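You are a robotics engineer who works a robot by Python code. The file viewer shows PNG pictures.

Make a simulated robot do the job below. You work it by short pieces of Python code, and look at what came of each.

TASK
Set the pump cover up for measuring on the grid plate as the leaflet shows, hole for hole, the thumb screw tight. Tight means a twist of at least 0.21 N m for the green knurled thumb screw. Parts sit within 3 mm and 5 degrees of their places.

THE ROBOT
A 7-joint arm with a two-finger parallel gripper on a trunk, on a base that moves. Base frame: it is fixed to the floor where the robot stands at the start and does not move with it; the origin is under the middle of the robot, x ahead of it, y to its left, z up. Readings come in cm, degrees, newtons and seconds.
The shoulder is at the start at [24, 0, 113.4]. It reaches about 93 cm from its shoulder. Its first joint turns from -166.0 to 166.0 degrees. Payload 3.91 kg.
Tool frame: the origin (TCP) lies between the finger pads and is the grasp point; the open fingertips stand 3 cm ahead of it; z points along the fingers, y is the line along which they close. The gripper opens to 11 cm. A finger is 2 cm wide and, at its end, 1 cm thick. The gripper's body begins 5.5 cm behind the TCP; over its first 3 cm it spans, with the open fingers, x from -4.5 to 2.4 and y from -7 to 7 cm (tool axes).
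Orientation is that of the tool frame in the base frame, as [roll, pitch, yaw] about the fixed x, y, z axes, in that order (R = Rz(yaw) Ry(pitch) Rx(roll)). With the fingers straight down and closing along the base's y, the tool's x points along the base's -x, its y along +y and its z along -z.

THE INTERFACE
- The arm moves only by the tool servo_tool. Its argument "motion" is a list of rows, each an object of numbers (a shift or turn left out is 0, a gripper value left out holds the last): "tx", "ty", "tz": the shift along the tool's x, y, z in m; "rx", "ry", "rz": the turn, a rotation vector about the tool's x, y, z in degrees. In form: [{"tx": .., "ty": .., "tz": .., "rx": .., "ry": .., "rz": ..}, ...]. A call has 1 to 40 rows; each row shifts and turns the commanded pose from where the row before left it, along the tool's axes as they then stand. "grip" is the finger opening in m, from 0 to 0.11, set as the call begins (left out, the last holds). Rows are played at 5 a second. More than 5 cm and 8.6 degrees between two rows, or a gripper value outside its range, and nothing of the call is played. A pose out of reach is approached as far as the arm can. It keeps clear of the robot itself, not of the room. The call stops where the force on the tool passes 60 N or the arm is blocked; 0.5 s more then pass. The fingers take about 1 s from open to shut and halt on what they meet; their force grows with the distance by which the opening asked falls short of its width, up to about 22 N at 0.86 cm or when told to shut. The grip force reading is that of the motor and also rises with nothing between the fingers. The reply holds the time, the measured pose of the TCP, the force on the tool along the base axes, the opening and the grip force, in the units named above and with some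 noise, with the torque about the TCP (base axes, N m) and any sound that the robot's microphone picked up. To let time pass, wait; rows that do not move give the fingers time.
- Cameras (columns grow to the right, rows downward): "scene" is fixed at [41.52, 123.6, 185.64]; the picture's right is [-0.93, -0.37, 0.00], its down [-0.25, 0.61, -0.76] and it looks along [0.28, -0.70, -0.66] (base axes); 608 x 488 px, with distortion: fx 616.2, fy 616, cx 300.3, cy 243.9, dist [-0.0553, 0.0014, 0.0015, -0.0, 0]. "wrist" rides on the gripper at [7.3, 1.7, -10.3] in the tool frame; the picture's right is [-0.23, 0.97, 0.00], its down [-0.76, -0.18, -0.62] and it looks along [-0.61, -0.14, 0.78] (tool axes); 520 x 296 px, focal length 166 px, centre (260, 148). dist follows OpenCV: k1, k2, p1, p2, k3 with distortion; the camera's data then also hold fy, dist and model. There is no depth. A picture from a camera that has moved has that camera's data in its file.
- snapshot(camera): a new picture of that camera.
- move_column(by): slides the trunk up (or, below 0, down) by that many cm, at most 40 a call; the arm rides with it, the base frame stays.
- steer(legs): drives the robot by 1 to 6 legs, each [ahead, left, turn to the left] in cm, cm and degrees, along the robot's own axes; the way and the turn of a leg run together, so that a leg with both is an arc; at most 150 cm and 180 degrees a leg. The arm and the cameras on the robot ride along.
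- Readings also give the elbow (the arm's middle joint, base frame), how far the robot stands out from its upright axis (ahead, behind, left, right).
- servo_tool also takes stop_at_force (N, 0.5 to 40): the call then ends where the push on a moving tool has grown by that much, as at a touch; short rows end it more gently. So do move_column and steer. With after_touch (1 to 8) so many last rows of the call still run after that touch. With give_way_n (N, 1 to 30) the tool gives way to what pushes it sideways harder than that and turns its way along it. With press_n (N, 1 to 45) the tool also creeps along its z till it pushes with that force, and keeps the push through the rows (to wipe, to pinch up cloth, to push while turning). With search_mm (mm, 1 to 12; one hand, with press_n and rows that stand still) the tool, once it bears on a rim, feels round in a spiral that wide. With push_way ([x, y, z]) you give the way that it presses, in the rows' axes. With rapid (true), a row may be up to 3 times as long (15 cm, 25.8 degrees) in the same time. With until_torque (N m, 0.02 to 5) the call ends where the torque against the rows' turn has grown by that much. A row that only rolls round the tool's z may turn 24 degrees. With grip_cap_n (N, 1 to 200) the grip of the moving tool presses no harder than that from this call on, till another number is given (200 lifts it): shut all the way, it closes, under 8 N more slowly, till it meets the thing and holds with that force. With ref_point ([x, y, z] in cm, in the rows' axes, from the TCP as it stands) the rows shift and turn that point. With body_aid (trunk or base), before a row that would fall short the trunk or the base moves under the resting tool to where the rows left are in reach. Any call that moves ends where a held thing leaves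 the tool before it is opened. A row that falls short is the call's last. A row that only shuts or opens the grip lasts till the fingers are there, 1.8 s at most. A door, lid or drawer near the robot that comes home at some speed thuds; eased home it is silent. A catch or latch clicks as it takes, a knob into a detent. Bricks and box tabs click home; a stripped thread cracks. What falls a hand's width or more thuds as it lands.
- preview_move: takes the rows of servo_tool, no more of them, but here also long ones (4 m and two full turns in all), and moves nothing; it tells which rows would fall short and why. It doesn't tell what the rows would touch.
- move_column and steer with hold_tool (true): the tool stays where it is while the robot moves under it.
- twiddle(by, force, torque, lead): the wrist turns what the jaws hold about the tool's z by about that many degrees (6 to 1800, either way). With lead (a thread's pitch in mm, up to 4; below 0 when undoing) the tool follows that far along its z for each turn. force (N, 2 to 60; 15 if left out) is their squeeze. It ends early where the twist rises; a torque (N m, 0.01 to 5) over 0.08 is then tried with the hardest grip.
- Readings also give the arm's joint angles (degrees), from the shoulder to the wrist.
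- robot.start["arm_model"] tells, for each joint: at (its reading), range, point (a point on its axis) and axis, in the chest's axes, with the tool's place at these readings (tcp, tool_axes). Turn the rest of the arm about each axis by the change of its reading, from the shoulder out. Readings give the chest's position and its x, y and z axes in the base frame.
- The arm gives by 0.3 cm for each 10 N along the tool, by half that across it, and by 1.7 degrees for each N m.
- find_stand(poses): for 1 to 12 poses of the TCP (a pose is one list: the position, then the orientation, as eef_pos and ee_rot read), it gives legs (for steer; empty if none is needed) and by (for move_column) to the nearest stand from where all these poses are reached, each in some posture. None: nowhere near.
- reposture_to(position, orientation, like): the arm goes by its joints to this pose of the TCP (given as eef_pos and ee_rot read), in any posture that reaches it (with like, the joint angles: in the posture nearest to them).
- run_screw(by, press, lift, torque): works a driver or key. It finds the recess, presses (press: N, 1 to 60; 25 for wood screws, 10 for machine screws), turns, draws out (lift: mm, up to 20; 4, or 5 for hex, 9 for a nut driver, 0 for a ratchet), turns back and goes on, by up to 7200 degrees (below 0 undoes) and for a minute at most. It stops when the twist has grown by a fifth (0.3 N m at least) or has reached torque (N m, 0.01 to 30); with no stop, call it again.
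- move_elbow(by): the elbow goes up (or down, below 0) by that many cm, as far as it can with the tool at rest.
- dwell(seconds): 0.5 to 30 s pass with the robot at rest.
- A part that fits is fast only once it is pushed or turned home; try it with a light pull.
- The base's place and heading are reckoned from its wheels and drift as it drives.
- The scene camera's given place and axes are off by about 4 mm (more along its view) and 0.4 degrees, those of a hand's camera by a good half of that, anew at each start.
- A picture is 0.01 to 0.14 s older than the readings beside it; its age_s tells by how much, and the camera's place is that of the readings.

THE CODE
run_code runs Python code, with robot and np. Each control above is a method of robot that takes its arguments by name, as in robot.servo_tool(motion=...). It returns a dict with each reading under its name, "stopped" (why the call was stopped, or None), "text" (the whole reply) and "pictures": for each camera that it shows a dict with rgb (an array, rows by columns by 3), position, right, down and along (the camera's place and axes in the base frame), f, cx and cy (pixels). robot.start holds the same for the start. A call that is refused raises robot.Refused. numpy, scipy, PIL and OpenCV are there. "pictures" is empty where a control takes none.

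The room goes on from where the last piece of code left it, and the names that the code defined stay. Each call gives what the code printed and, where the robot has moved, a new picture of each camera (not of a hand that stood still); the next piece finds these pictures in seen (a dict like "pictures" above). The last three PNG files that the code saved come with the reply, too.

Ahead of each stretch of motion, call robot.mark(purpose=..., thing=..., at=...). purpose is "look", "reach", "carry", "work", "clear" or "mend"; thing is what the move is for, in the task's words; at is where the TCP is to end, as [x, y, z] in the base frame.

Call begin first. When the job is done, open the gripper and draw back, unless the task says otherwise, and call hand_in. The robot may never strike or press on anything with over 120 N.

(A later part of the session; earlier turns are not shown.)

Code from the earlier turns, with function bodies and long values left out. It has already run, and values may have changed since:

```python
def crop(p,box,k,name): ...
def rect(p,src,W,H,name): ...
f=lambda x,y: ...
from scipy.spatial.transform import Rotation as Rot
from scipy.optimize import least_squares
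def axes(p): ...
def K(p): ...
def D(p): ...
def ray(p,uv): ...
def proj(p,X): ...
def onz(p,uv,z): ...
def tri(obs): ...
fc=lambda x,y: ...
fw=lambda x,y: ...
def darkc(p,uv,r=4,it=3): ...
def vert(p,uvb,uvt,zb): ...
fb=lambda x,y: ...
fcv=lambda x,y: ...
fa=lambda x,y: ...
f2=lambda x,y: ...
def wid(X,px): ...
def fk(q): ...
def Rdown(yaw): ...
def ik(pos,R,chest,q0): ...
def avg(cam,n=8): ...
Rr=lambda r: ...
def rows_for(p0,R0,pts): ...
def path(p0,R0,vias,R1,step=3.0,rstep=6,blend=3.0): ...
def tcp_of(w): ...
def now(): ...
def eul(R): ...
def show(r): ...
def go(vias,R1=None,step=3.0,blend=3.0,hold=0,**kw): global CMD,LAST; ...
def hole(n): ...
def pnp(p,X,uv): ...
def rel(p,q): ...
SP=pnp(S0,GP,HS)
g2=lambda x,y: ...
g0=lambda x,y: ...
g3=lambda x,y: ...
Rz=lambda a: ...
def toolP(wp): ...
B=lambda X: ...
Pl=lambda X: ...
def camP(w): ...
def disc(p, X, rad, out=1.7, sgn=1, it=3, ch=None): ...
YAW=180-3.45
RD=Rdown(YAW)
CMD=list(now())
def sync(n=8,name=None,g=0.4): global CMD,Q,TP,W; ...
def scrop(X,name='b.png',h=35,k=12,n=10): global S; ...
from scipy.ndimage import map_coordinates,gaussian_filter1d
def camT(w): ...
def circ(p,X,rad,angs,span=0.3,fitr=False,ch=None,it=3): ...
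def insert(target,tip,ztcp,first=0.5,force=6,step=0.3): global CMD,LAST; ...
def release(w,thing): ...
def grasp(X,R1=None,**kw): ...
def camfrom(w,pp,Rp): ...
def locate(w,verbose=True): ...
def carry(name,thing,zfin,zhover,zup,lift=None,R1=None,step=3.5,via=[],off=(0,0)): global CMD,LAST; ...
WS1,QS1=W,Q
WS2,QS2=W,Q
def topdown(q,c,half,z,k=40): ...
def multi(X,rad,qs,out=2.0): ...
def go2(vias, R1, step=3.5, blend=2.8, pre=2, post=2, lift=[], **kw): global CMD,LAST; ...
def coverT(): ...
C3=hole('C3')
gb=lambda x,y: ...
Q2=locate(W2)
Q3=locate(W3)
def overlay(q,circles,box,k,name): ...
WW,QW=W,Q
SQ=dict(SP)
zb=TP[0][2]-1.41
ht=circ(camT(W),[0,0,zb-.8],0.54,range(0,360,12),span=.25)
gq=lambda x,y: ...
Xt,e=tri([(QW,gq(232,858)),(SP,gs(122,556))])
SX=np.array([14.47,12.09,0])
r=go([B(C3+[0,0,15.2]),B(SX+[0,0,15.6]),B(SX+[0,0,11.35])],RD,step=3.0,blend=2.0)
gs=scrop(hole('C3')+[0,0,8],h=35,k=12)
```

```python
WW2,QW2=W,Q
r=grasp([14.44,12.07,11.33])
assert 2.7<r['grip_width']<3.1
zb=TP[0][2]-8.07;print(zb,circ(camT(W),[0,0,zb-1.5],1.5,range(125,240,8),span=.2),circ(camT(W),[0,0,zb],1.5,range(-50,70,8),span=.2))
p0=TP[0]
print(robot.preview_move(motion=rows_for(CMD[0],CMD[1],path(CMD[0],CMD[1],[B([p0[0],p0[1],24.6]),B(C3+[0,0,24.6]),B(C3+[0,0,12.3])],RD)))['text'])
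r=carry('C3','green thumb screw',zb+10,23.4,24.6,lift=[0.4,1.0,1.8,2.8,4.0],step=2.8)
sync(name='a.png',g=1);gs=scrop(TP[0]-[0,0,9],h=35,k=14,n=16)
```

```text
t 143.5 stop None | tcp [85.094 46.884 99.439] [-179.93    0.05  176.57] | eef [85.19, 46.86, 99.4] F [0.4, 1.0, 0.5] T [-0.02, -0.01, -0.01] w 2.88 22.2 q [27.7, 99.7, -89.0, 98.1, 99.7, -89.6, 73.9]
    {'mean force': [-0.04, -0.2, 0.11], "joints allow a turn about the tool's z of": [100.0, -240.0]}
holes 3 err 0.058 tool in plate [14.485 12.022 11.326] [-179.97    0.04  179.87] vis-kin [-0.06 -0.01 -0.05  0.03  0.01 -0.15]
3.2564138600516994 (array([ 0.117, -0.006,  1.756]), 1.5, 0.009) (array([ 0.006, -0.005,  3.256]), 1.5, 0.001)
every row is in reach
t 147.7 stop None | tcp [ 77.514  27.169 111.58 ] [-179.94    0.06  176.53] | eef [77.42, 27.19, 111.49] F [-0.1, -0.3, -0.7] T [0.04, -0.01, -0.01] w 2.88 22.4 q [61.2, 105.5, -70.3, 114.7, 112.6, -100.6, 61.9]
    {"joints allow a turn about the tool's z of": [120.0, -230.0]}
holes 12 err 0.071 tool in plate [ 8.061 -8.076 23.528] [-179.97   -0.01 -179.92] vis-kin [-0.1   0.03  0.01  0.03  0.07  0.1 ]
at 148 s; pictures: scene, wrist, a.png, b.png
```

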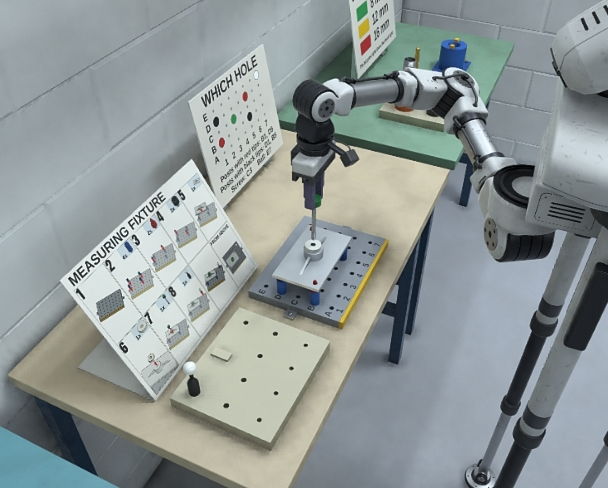

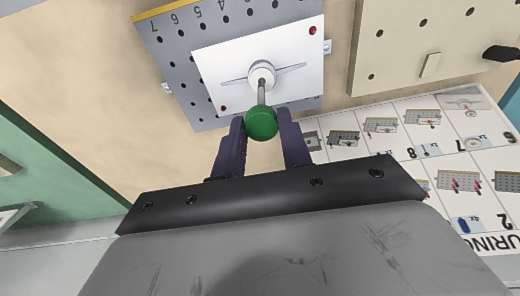

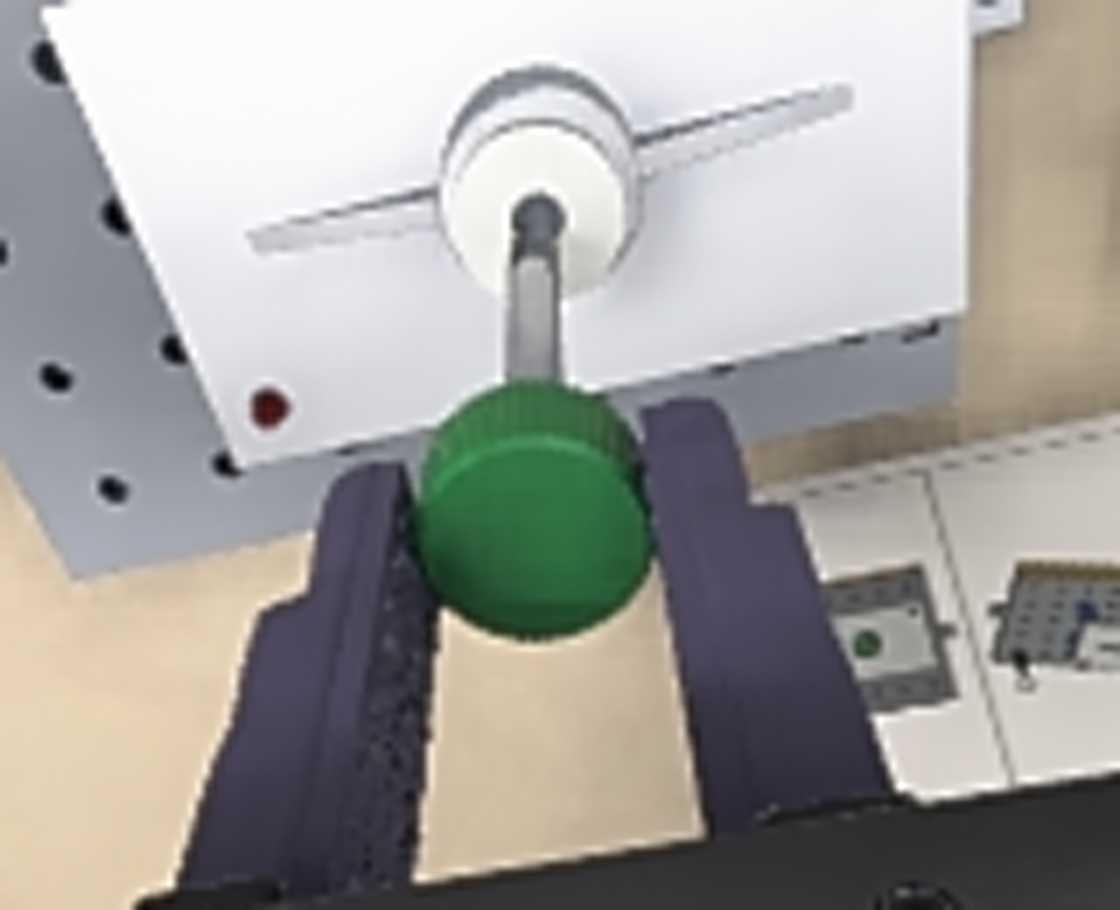

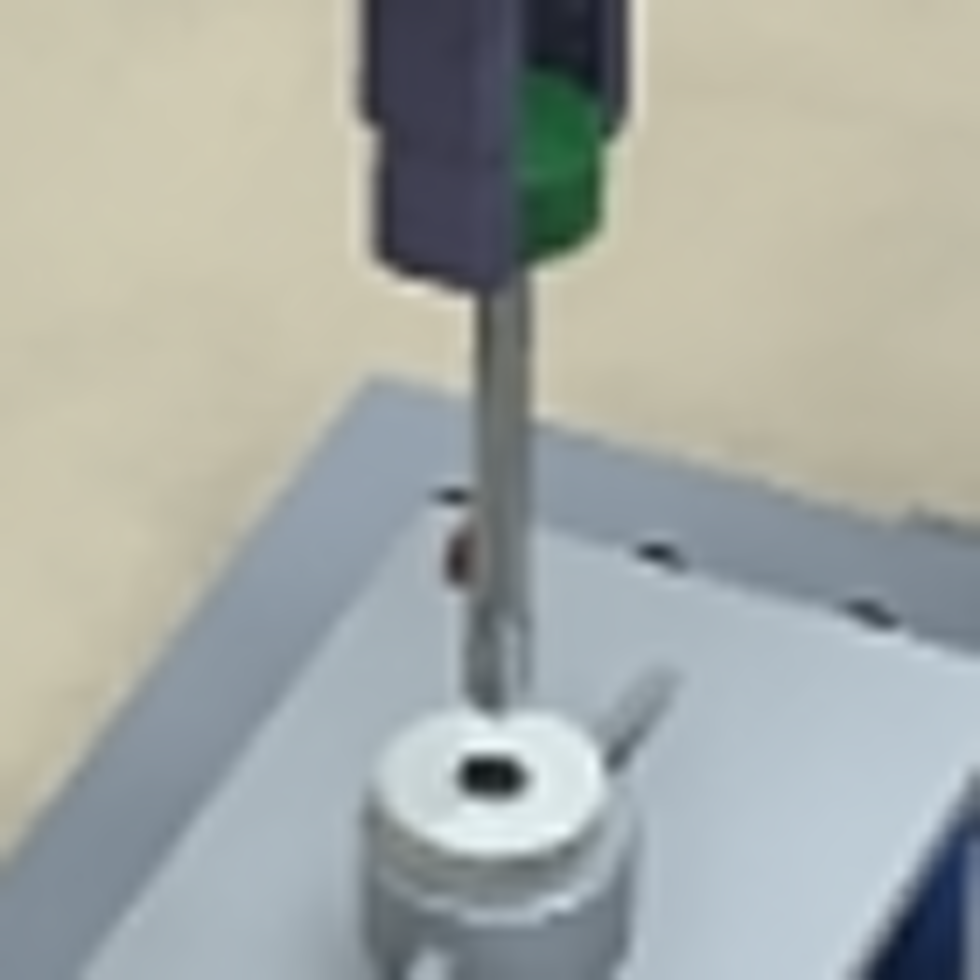

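```python
def shaft(q,c,z,rad=0.4):
    X=np.array([c[0],c[1],z]);v=X-q['position'];n=np.array([-v[1],v[0],0]);n/=np.linalg.norm(n)
    s=np.linspace(-.8,.8,161);prof=0
    for dz in (-.25,-.12,0,.12,.25):
        uv=proj(q,X+[0,0,dz]+s[:,None]*n);prof=prof+map_coordinates(q['rgb'].mean(2),[uv[:,1],uv[:,0]],order=3)/5
    g=gaussian_filter1d(prof,3,order=1);a=s[:70][g[:70].argmin()];b=s[90:][g[90:].argmax()]
    return n[:2],(a+b)/2,b-a
SQ=dict(SP);SQ['rgb']=S['rgb']
zs=np.arange(11,19,1.0);rs=[]
for z in zs:
    n1,d1,w1=shaft(SQ,[8,-8],z);n2,d2,w2=shaft(Q,[8,-8],min(z,17));rs.append((d1,d2));print(z,round(d1,3),round(w1,2),round(d2,3),round(w2,2),np.linalg.solve([n1,n2],[d1,d2]))
print('washer by scene',disc(SQ,[8,-8,9.04],.54,out=1.8)[0],'wrist',circ(Q,[8.06,-7.97,9.04],1.8,range(70,290,10),span=.2),circ(Q,[8.06,-7.97,9.04],.54,range(70,290,10),span=.25))
hb=circ(camT(W),[0,0,zb],1.5,range(-50,70,8),span=.2)[0];ht=circ(camT(W),[0,0,zb-1.4],1.5,range(125,240,8),span=.2)[0];print(hb,ht,TP[0]+TP[1]@hb)
print('tip z',least_squares(lambda h:proj(SP,[7.95,-7.8,h[0]])[0]-gs(495,716),[10]).x)
```

```text
11.0 0.22 0.66 -0.015 0.93 [ 0.272 -0.072]
12.0 -0.005 1.05 -0.04 0.94 [ 0.014 -0.044]
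13.0 0.13 1.22 -0.05 0.96 [ 0.181 -0.088]
14.0 0.13 1.2 -0.05 0.9 [ 0.181 -0.088]
15.0 -0.06 0.84 -0.08 0.92 [-0.032 -0.075]
16.0 -0.035 0.87 -0.09 0.9 [ 0.003 -0.092]
17.0 -0.02 0.86 -0.065 0.93 [ 0.008 -0.068]
18.0 -0.02 0.86 -0.065 0.93 [ 0.008 -0.068]
washer by scene [ 8.087 -7.957  9.04 ] wrist (array([ 8.068, -7.97 ,  9.04 ]), 1.8, 0.016) (array([ 8.075, -7.966,  9.04 ]), 0.54, 0.01)
[ 0.01  -0.016  3.256] [ 0.044 -0.016  1.856] [ 8.051 -8.094 20.271]
tip z [10.469]
at 148 s; pictures: none, as the robot has not moved
```

```python
a=TP[0]+[0.0,0.07,-0.5]
pts=[(B(a),CMD[1])]+[(B([a[0]-0.02*t,a[1],a[2]+(13.65-a[2])*t]),CMD[1]) for t in np.linspace(0,1,20)[1:]]
r=robot.servo_tool(motion=rows_for(CMD[0],CMD[1],pts),stop_at_force=4);show(r)
sync(name='a.png',g=0.5);hb=circ(camT(W),[0,0,zb],1.5,range(-50,70,8),span=.2)[0];ht=circ(camT(W),[0,0,zb-1.4],1.5,range(125,240,8),span=.2)[0];print(hb,ht,TP[0]+TP[1]@hb,TP[0]+TP[1]@[0.05,0.035,13.05])
print('washer',circ(Q,[8.06,-7.97,9.04],1.8,range(110,250,10),span=.2))
gs=scrop(C3+[0,0,6],h=45,k=10)
```

```text
t 152.2 stop None | tcp [ 77.421  27.122 101.89 ] [-179.98    0.07  176.64] | eef [77.4, 27.16, 101.84] F [0.5, 0.3, -2.3] T [-0.02, 0.05, 0.01] w 2.88 22.0 q [61.8, 98.3, -80.5, 121.0, 101.9, -93.8, 63.7]
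    {"joints allow a turn about the tool's z of": [110.0, -230.0]}
holes 10 err 0.052 tool in plate [ 7.998 -8.057 13.778] [ 179.96    0.02 -179.93] vis-kin [-0.07  0.1  -0.05  0.05  0.05 -0.03]
[0.007 0.002 3.256] [ 0.045 -0.028  1.856] [ 7.992 -8.053 10.521] [ 7.953 -8.014  0.728]
washer (array([ 8.021, -7.996,  9.04 ]), 1.8, 0.01)
at 152 s; pictures: scene, wrist, a.png, b.png
```

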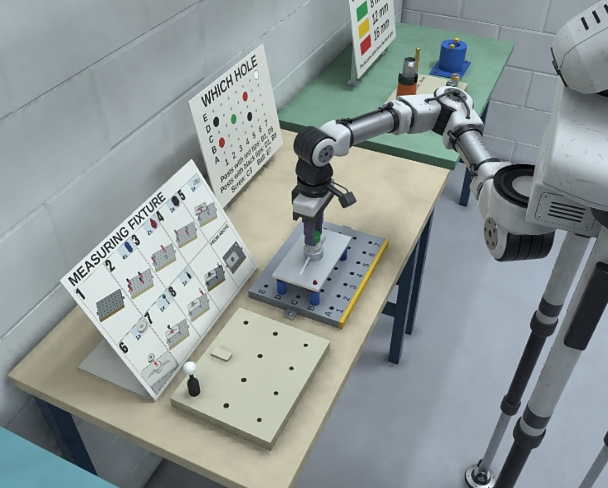

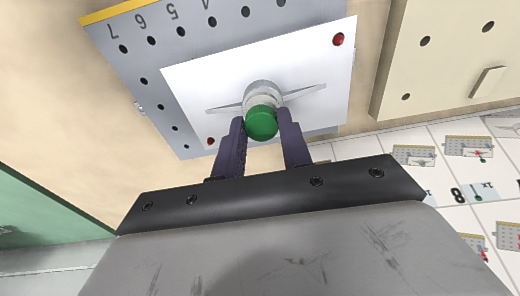

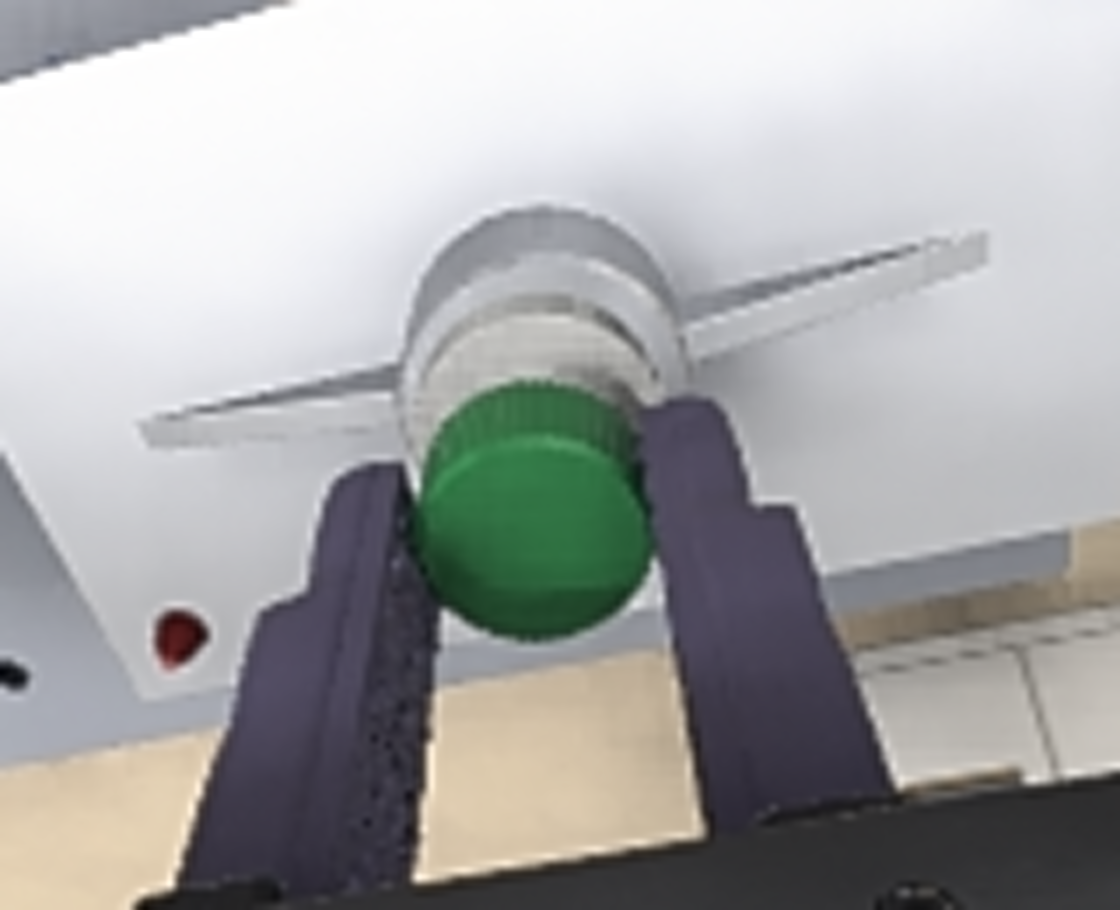

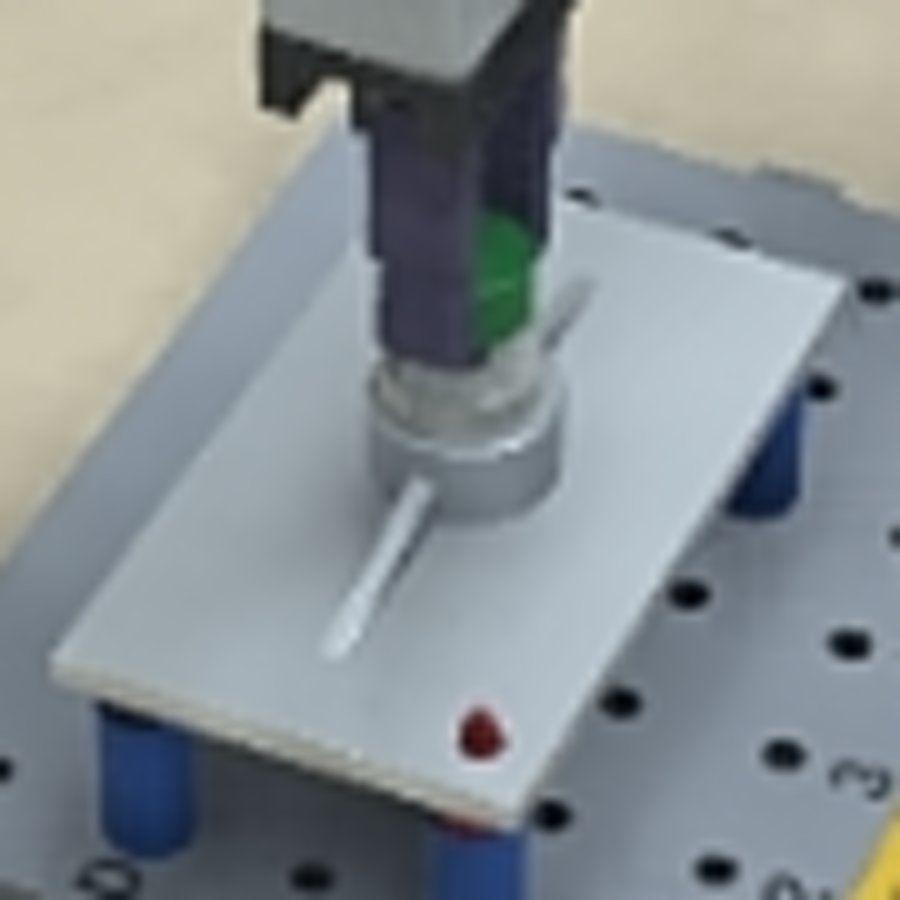

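```python
r=insert([7.99,-7.985],[0.05,0.035,13.05],12.3,first=0.2,force=4,step=0.12)
sync(name='a.png',g=0.5);hb=circ(camT(W),[0,0,zb],1.5,range(-50,70,8),span=.2)[0];ht=circ(camT(W),[0,0,zb-1.4],1.5,range(125,240,8),span=.2)[0];print(hb,ht,TP[0]+TP[1]@hb,TP[0]+TP[1]@[0.05,0.035,13.05])
print(r['text'])
```

```text
tip [ 7.953 -8.014  0.728] corr [0.037 0.029]
t 154.4 stop stopped in row 9: the force on the tool changed by as much as was asked; the commanded pose now lies on the row's line, as far along as the tool got | tcp [ 77.418  27.383 101.021] [-179.89    0.14  176.56] | eef [77.45, 27.31, 101.02] F [-0.9, 0.8, -0.1] T [-0.05, 0.0, -0.03] w 2.89 21.9 q [61.6, 97.6, -81.4, 121.2, 101.0, -93.4, 64.0]
    {"joints allow a turn about the tool's z of": [110.0, -230.0], 'stopped in row 9': "the force on the tool changed by as much as was asked; the commanded pose now lies on the row's line, as far along as the tool got"}
holes 10 err 0.042 tool in plate [ 8.024 -7.946 13.009] [-179.95    0.02 -179.92] vis-kin [-0.03 -0.05  0.05  0.07  0.11  0.07]
[0.043 0.005 3.256] [ 0.075 -0.023  1.856] [ 7.983 -7.944  9.752] [ 7.98  -7.922 -0.041]
clock: 154.4
eef_pos: [77.45, 27.31, 101.02]
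ee_rot: [-179.9, 0.0, 176.7]
wrist_force: [-0.9, 0.8, -0.1]
wrist_torque: [-0.05, 0.0, -0.03]
grip_width: 2.89
grip_force: 21.9
joint angles: [61.6, 97.6, -81.4, 121.2, 101.0, -93.4, 64.0]
elbow: [56.58, -2.0, 118.48]
joints allow a turn about the tool's z of: [110.0, -230.0]
trunk travel left (down, up): [-64.9, 3.3]
robot x, y, heading: [13.12, 27.64, 0.1]
stands out: [69.6, 34.0, 34.0, 36.3]
chest position: [26.79, 27.26, 113.29]
chest axes: [[1.0, 0.0018, 0.0001], [-0.0018, 1.0, -0.0001], [-0.0001, 0.0001, 1.0]]
stopped in row 9: the force on the tool changed by as much as was asked; the commanded pose now lies on the row's line, as far along as the tool got
at 154 s; pictures: scene, wrist, a.png
```

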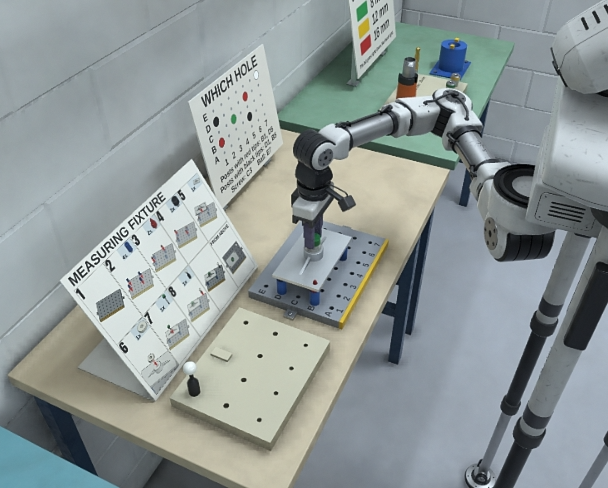

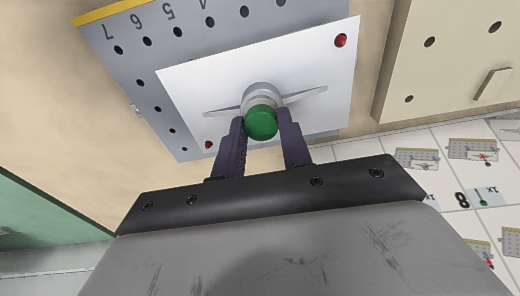

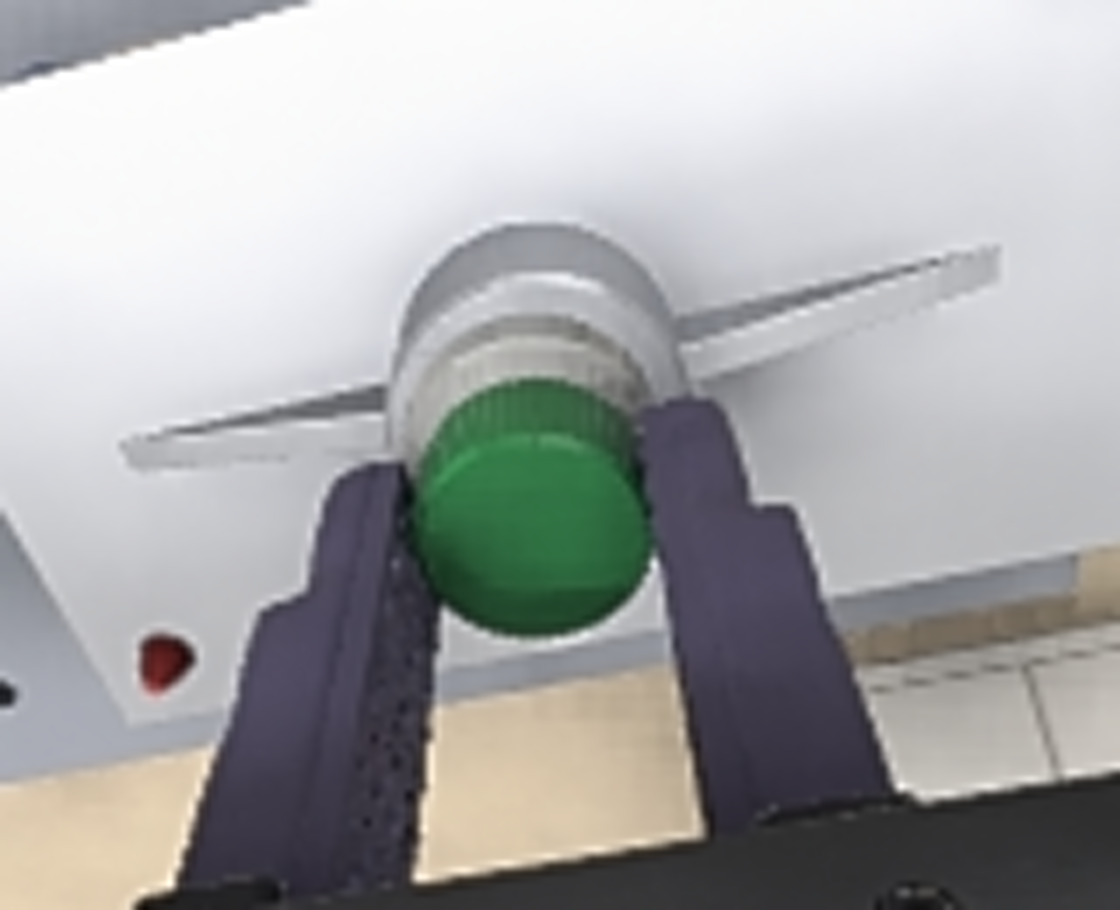

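```python
robot.mark(purpose='work',thing='green thumb screw',at=B(C3+[0,0,12.3]).tolist())
r=robot.servo_tool(motion=[dict(tz=0.001,ty=-0.0004)]+[dict(rz=12.)]*8+[dict(tx=0.)]*2,press_n=5,until_torque=0.2);show(r)
def head():
    hb=circ(camT(W),[0,0,zb],1.5,range(-50,70,8),span=.25)[0];ht=circ(camT(W),[0,0,zb-1.4],1.5,range(125,240,8),span=.25)[0];print('head',hb,ht,TP[0]+TP[1]@hb)
sync(name='a.png',g=1);head()
```

```text
t 156.8 stop None | tcp [ 77.294  27.326 100.954] [-179.86    0.     80.66] | eef [77.34, 27.23, 100.97] F [-2.9, 1.9, 5.5] T [-0.08, -0.07, 0.04] w 2.89 21.8 q [62.4, 102.2, -84.0, 121.2, 103.7, -88.9, 158.6]
    {'mean force': [-3.91, 1.04, 4.14], "joints allow a turn about the tool's z of": [20.0, -330.0]}
holes 7 err 0.043 tool in plate [ 8.03  -8.03  12.927] [-179.88    0.03   84.23] vis-kin [ 0.1  -0.07  0.04 -0.03 -0.01  0.12]
head [0.048 0.002 3.256] [ 0.073 -0.018  1.856] [ 8.03  -7.983  9.671]
at 157 s; pictures: scene, wrist, a.png
```

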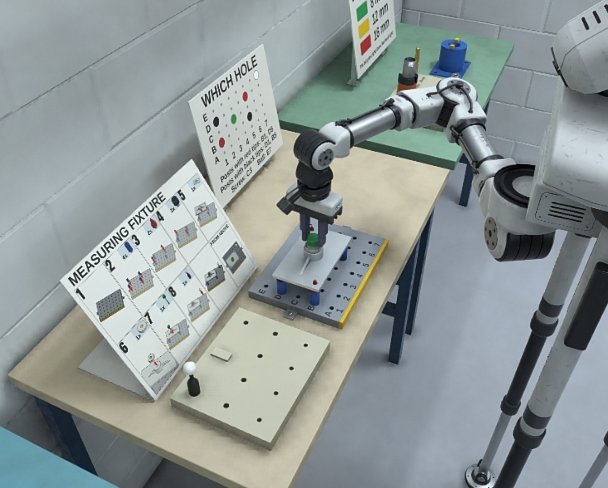

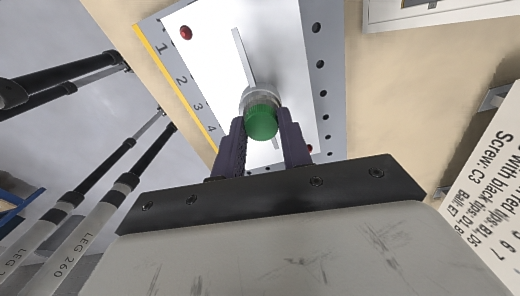

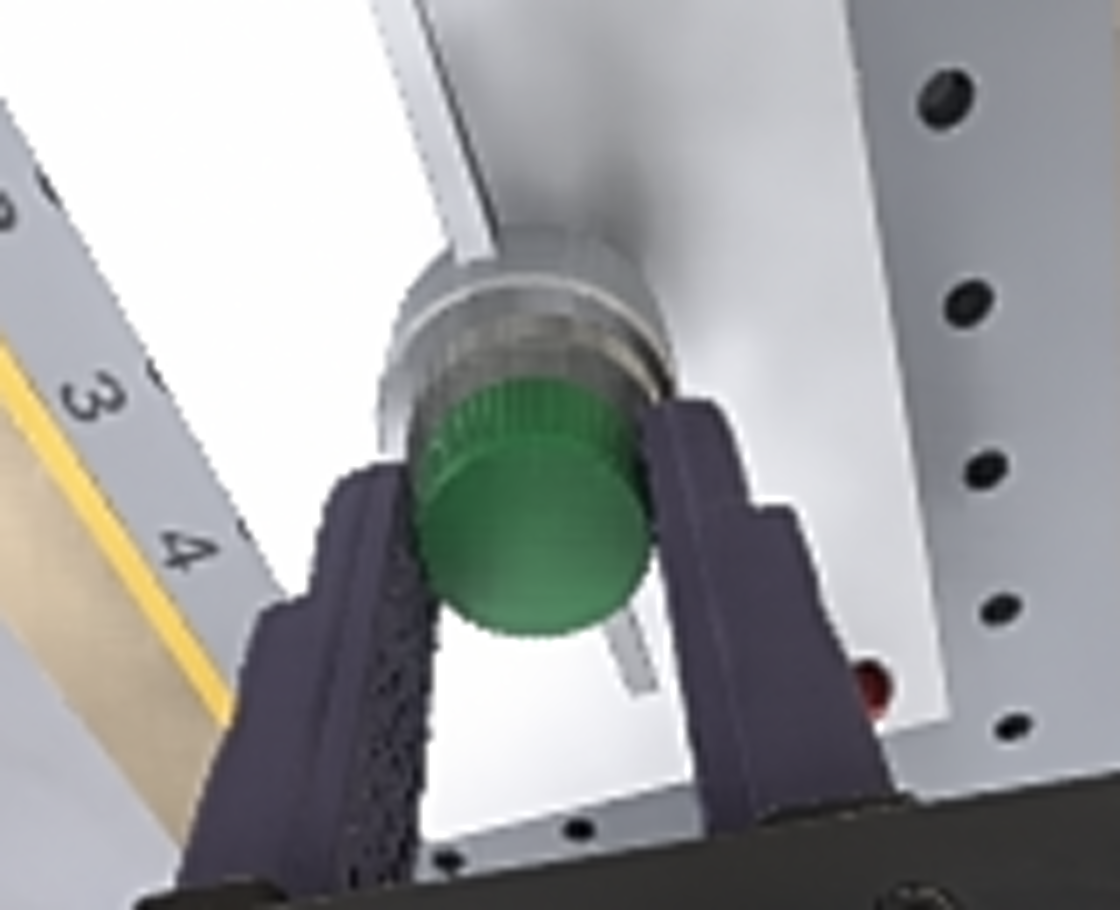

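```python
d=CMD[1].T@np.array([-0.06,0.015,0.12])/100
r=robot.servo_tool(motion=[dict(tx=d[0],ty=d[1],tz=d[2])]);show(r)
r=robot.twiddle(by=360,force=15,torque=0.3,lead=1.5);show(r);print(r['text'][-400:])
sync(name='a.png',g=1);head()
def headz():
    o=[]
    for z in np.arange(8.8,10.0,0.02):
        pass
    ang=np.degrees(np.arctan2(*(Q['position'][:2]-[8,-8])[::-1]))
    n=(np.array([8,-8])-Q['position'][:2]);L=np.linalg.norm(n);n/=L
    for z0,a0 in ((TP[0][2]-zb,ang),(TP[0][2]-zb+1.4,ang+180)):
        z=z0
        for i in range(3):
            X=circ(Q,[8,-8,z],1.5,a0+np.arange(-56,57,8),span=.3)[0]
            z+=((X[:2]-[8,-8])@n)*(Q['position'][2]-z)/(L+(-1.2 if a0==ang else 1.2))
        o.append(round(z,3))
    print('head bottom/top z',o)
headz()
gs=scrop(C3+[0,0,9],h=30,k=14)
```

```text
t 157.3 stop None | tcp [ 77.286  27.328 100.953] [-179.91   -0.     80.62] | eef [77.34, 27.23, 100.97] F [0.7, 0.4, 2.5] T [-0.02, 0.0, 0.0] w 2.89 21.9 q [62.5, 102.2, -83.9, 121.3, 103.7, -88.9, 158.8]
    {"joints allow a turn about the tool's z of": [20.0, -330.0]}
t 174.0 stop None | tcp [ 77.42   27.239 100.822] [-179.98   -0.15   80.67] | eef [77.25, 27.38, 100.85] F [-0.8, 0.6, 0.6] T [-0.02, -0.04, 0.0] w 4.52 0.1 q [56.1, 76.2, -68.7, 121.4, 88.9, -115.1, 161.9]
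    {'mean force': [0.1, -0.07, 0.01], 'fingers rolled': 360.0, 'strokes': 3}
2, -0.04, 0.0]
grip_width: 4.52
grip_force: 0.1
joint angles: [56.1, 76.2, -68.7, 121.4, 88.9, -115.1, 161.9]
elbow: [59.32, 0.29, 106.08]
trunk travel left (down, up): [-64.9, 3.3]
robot x, y, heading: [13.12, 27.65, 0.1]
stands out: [70.5, 34.0, 34.0, 35.1]
chest position: [26.8, 27.25, 113.3]
chest axes: [[1.0, 0.0019, 0.0], [-0.0019, 1.0, 0.0], [0.0, 0.0, 1.0]]
fingers rolled: 360.0
strokes: 3
holes 6 err 0.047 tool in plate [ 8.03  -7.929 12.808] [-179.96   -0.13   84.19] vis-kin [-0.03  0.12  0.05 -0.01  0.02  0.07]
head [-0.063 -0.014  3.256] [-0.04  -0.013  1.856] [ 8.008 -7.983  9.551]
head bottom/top z [np.float64(9.521), np.float64(10.897)]
at 174 s; pictures: scene, wrist, a.png, b.png
```

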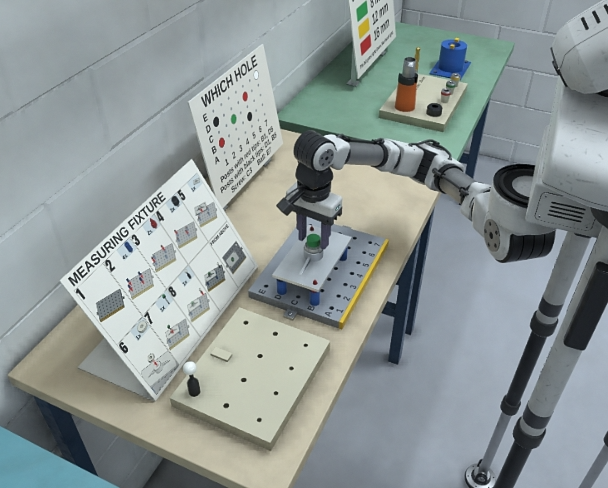

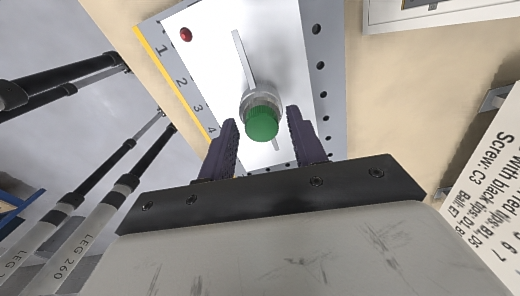

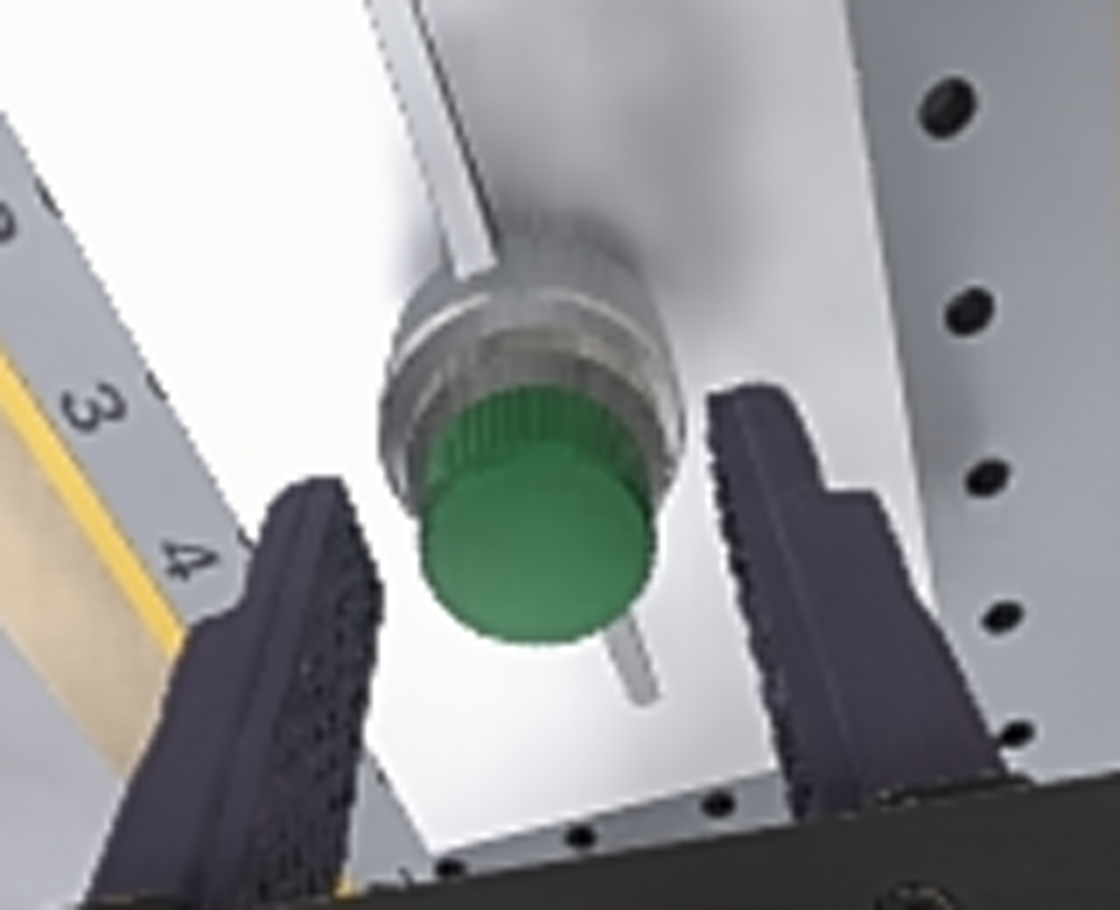

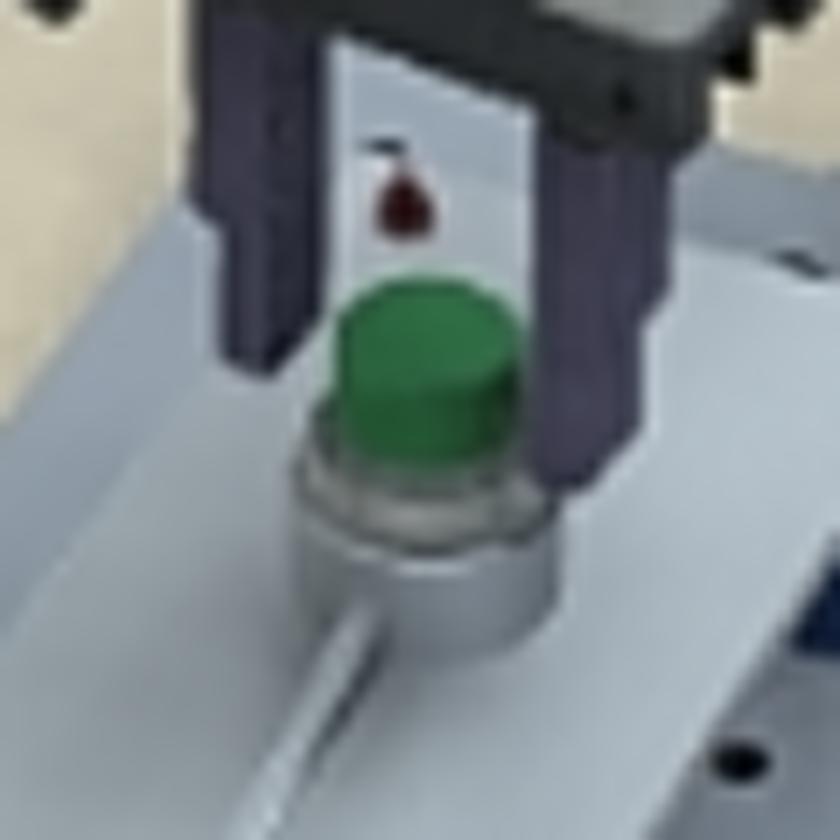

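```python
Rt=Rdown(YAW+48)
Rs=[Rz(24*i)@CMD[1] for i in range(1,7)]
pts=[(CMD[0],R_) for R_ in Rs]+[(B([8.0,-8.0,12.8]),Rt)]
rows=[dict(rz=-23.9)]*6
Rm=CMD[1]@Rot.from_euler('z',-23.9*6,degrees=True).as_matrix()
rows+=rows_for(CMD[0],Rm,pts[-1:]);print(rows[-1])
r=robot.servo_tool(motion=rows);show(r);CMD=[pts[-1][0],Rt]
sync(name='a.png',g=0.5);head();headz()
```

```text
{'tx': 0.0007271545479359438, 'ty': -0.0002592474133986607, 'tz': 7.778260429705678e-05, 'rx': 0.11191019624019852, 'ry': 0.08429437018328692, 'rz': -0.41478229933133637}
t 175.7 stop None | tcp [ 77.205  27.23  100.763] [ 179.83    0.06 -135.08] | eef [77.3, 27.3, 100.78] F [0.6, -0.7, -0.6] T [-0.02, 0.02, -0.01] w 4.52 0.0 q [57.7, 80.4, -71.3, 121.4, 91.4, -110.8, 17.6]
    {"joints allow a turn about the tool's z of": [160.0, -190.0]}
holes 12 err 0.116 tool in plate [ 7.935 -8.153 12.771] [ 179.75    0.25 -131.78] vis-kin [ 0.08 -0.09  0.07  0.2  -0.06 -0.15]
head [-0.12   0.036  3.256] [-0.092  0.023  1.856] [ 7.987 -8.019  9.516]
head bottom/top z [np.float64(9.469), np.float64(10.844)]
at 176 s; pictures: scene, wrist, a.png
```

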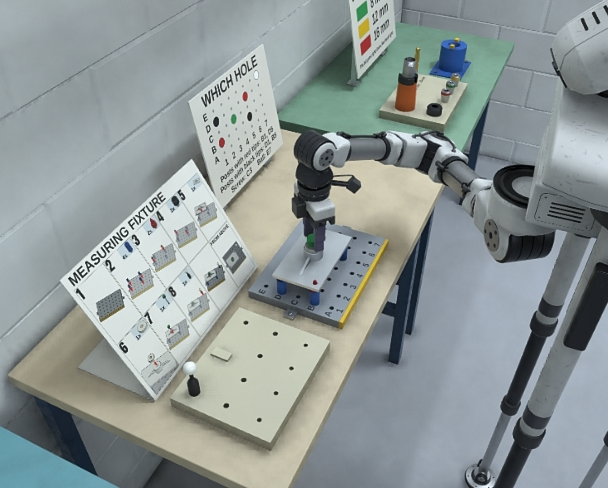

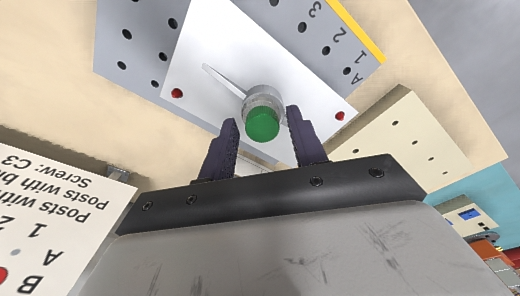

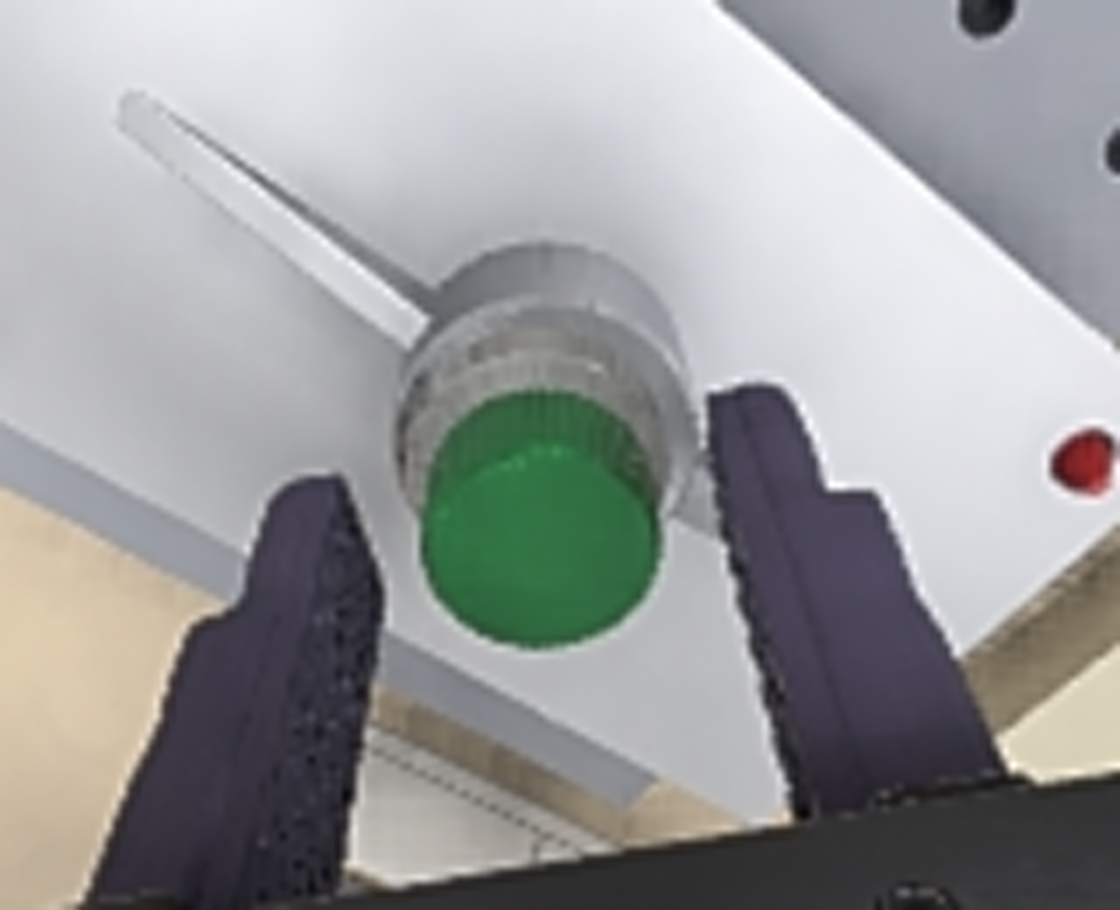

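```python
r=robot.servo_tool(motion=[dict(tx=-0.0009,ty=0.0003)],grip=0.038);show(r)
r=robot.twiddle(by=1800,force=15,torque=0.3,lead=1.35);show(r);print(r['text'][-400:])
sync(name='a.png',g=1);head();headz()
gs=scrop(C3+[0,0,9],h=30,k=14)
```

```text
t 176.5 stop None | tcp [ 77.317  27.405 100.86 ] [ 179.93    0.01 -135.15] | eef [77.31, 27.24, 100.77] F [0.4, -0.2, -0.1] T [0.03, -0.01, 0.0] w 3.82 0.0 q [58.0, 82.2, -72.4, 121.3, 92.5, -108.9, 17.7]
    {"joints allow a turn about the tool's z of": [150.0, -190.0]}
t 233.2 stop the twist at the wrist rose to the torque asked for | tcp [ 77.295  27.321 100.49 ] [179.88  -0.05 -26.76] | eef [77.37, 27.27, 100.38] F [1.0, -0.2, -0.8] T [0.01, -0.03, 0.01] w 4.5 0.1 q [55.7, 75.0, -68.2, 121.5, 87.8, -116.3, -90.8]
    {'mean force': [-0.09, 0.1, 0.14], 'fingers rolled': 1089.0, 'strokes': 10}
.7, 75.0, -68.2, 121.5, 87.8, -116.3, -90.8]
elbow: [59.39, 0.54, 105.06]
trunk travel left (down, up): [-64.7, 3.5]
robot x, y, heading: [13.12, 27.65, 0.1]
stands out: [72.9, 34.0, 34.0, 34.8]
chest position: [26.75, 27.32, 113.18]
chest axes: [[1.0, 0.0019, 0.0], [-0.0019, 1.0, 0.0], [0.0, 0.0, 1.0]]
fingers rolled: 1089.0
strokes: 10
stopped: the twist at the wrist rose to the torque asked for
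holes 12 err 0.127 tool in plate [ 8.066 -8.074 12.369] [179.96   0.06 -23.25] vis-kin [ 0.13 -0.1  -0.06  0.12  0.07  0.06]
head [-0.055  0.007  3.256] [-0.021 -0.011  1.856] [ 8.008 -8.059  9.113]
head bottom/top z [np.float64(9.014), np.float64(10.424)]
at 233 s; pictures: scene, wrist, a.png, b.png
```

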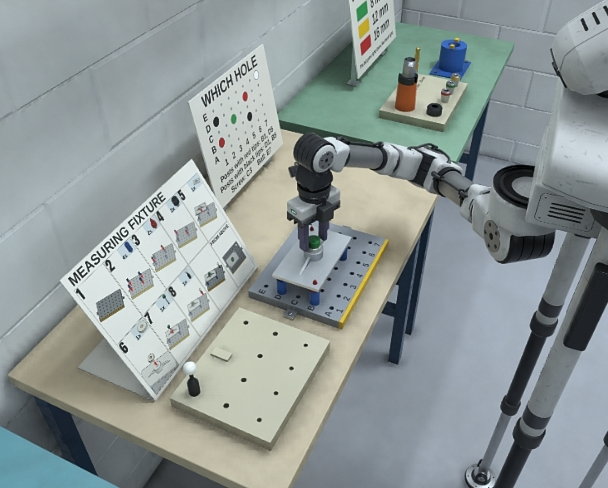

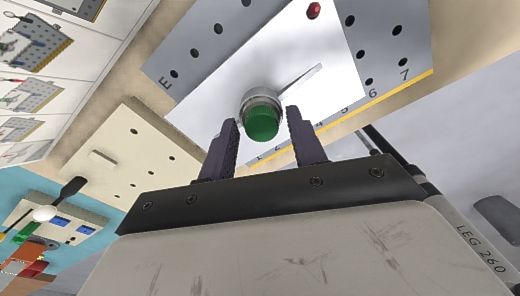

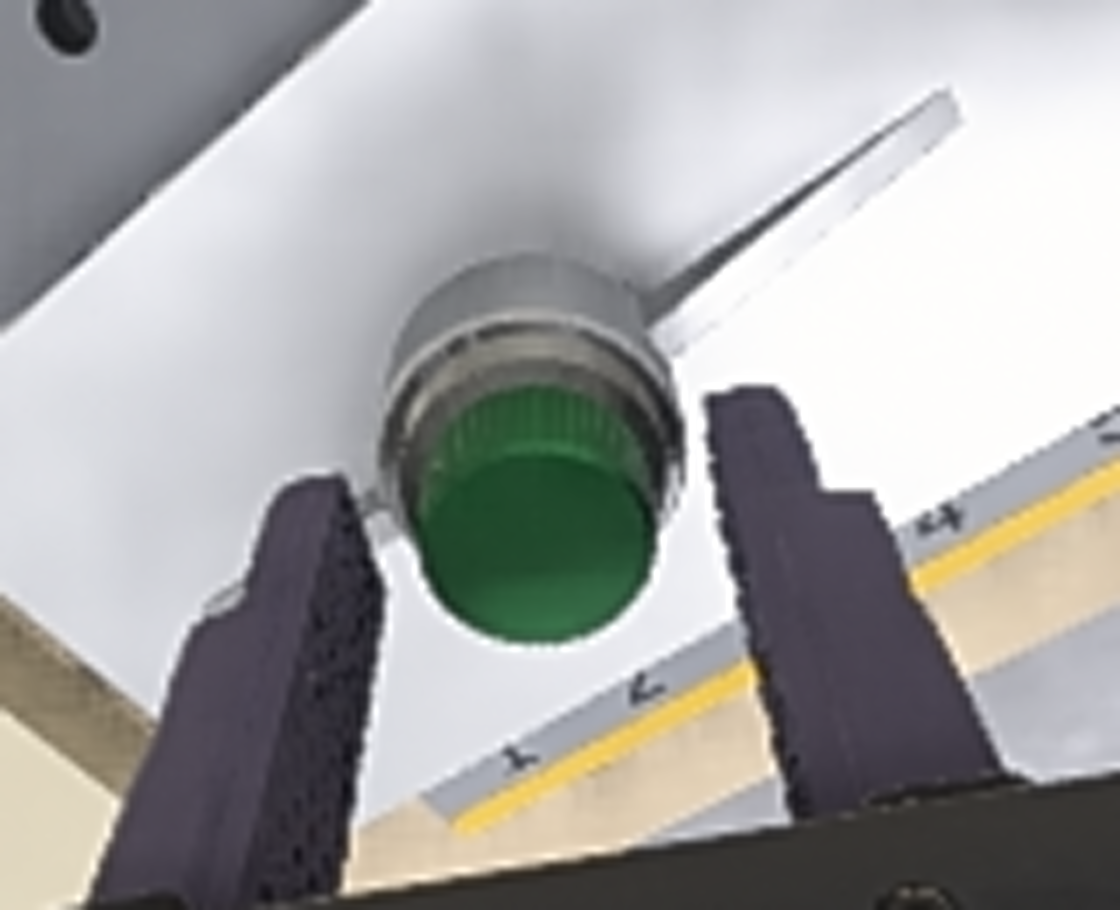

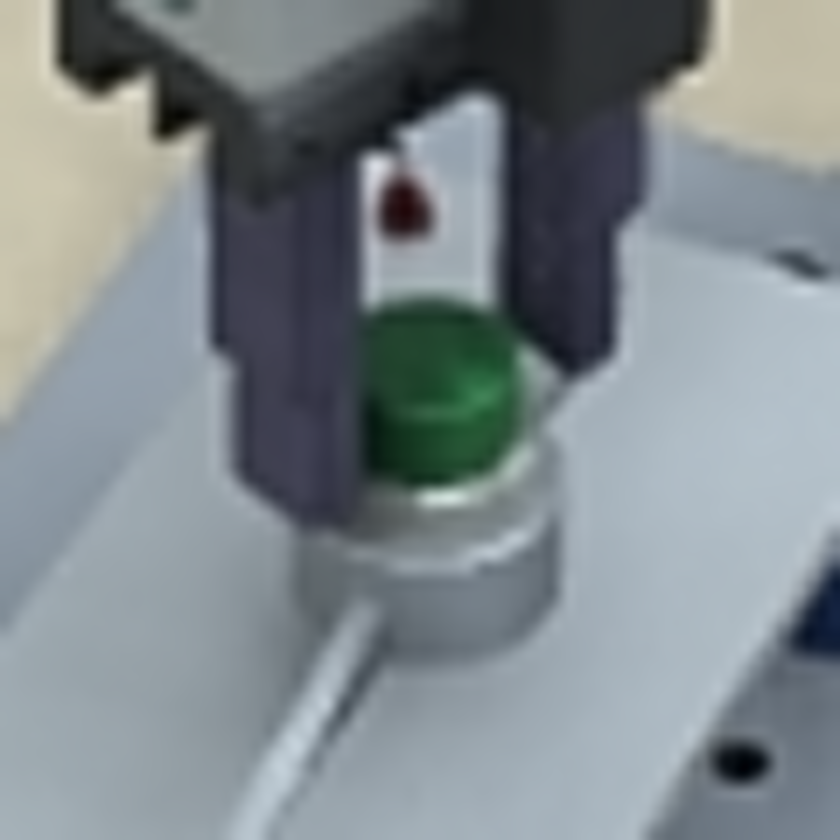

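```python
for q,a in ((QW,range(170,300,8)),(Q3,range(170,310,8)),(QW2,range(170,310,8)),(SP,range(60,180,8))): print(circ(q,[14.76,31.6,0.68],1.1,a,span=.3),circ(q,[14.76,31.6,0.68],1.1,range(a[0]-24,a[-1]+24,6),span=.3,fitr=True))
def sphere(q,X,rad):
    v=np.array(X)-q['position'];L=np.linalg.norm(v);v/=L;a=np.cross(v,[0,0,1]);a/=np.linalg.norm(a);b=np.cross(v,a);M=np.array([a,b,v])
    qq=dict(q);qq['position']=np.zeros(3);qq['right'],qq['down'],qq['along']=axes(q)@M.T
    c,ra,e=circ(qq,[0,0,L],rad,range(0,360,10),fitr=True);return proj(qq,c)[0],L*np.sin(np.arctan(ra/L))
o=[(q,)+sphere(q,[14.76,31.62,8.04],1.25) for q in (QW,Q3,Q2,SP)];print([x[2] for x in o]);BX=tri([x[:2] for x in o])[0];print(BX)
cs=[([14.75,31.6,z],1.1,c) for z,c in ((0.68,(255,0,0)),(3.68,(0,255,0)),(4.18,(255,255,0)))]+[([14.75,31.6,5.2],.4,(0,255,255))]
overlay(QW,cs,(345,75,490,180),9,'a.png')
```

```text
(array([14.764, 31.65 ,  0.68 ]), 1.1, 0.003) (array([14.757, 31.642,  0.68 ]), 1.089, 0.009)
(array([14.755, 31.642,  0.68 ]), 1.1, 0.002) (array([14.75 , 31.629,  0.68 ]), 1.088, 0.011)
(array([14.856, 31.626,  0.68 ]), 1.1, 0.006) (array([14.847, 31.622,  0.68 ]), 1.092, 0.011)
(array([14.808, 31.543,  0.68 ]), 1.1, 0.014) (array([14.782, 31.578,  0.68 ]), 1.069, 0.011)
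[np.float64(1.2373595501424077), np.float64(1.2485019091083784), np.float64(1.24895617003539), np.float64(1.2059342816405527)]
[14.782 31.635  7.899]
at 233 s; pictures: a.png
```

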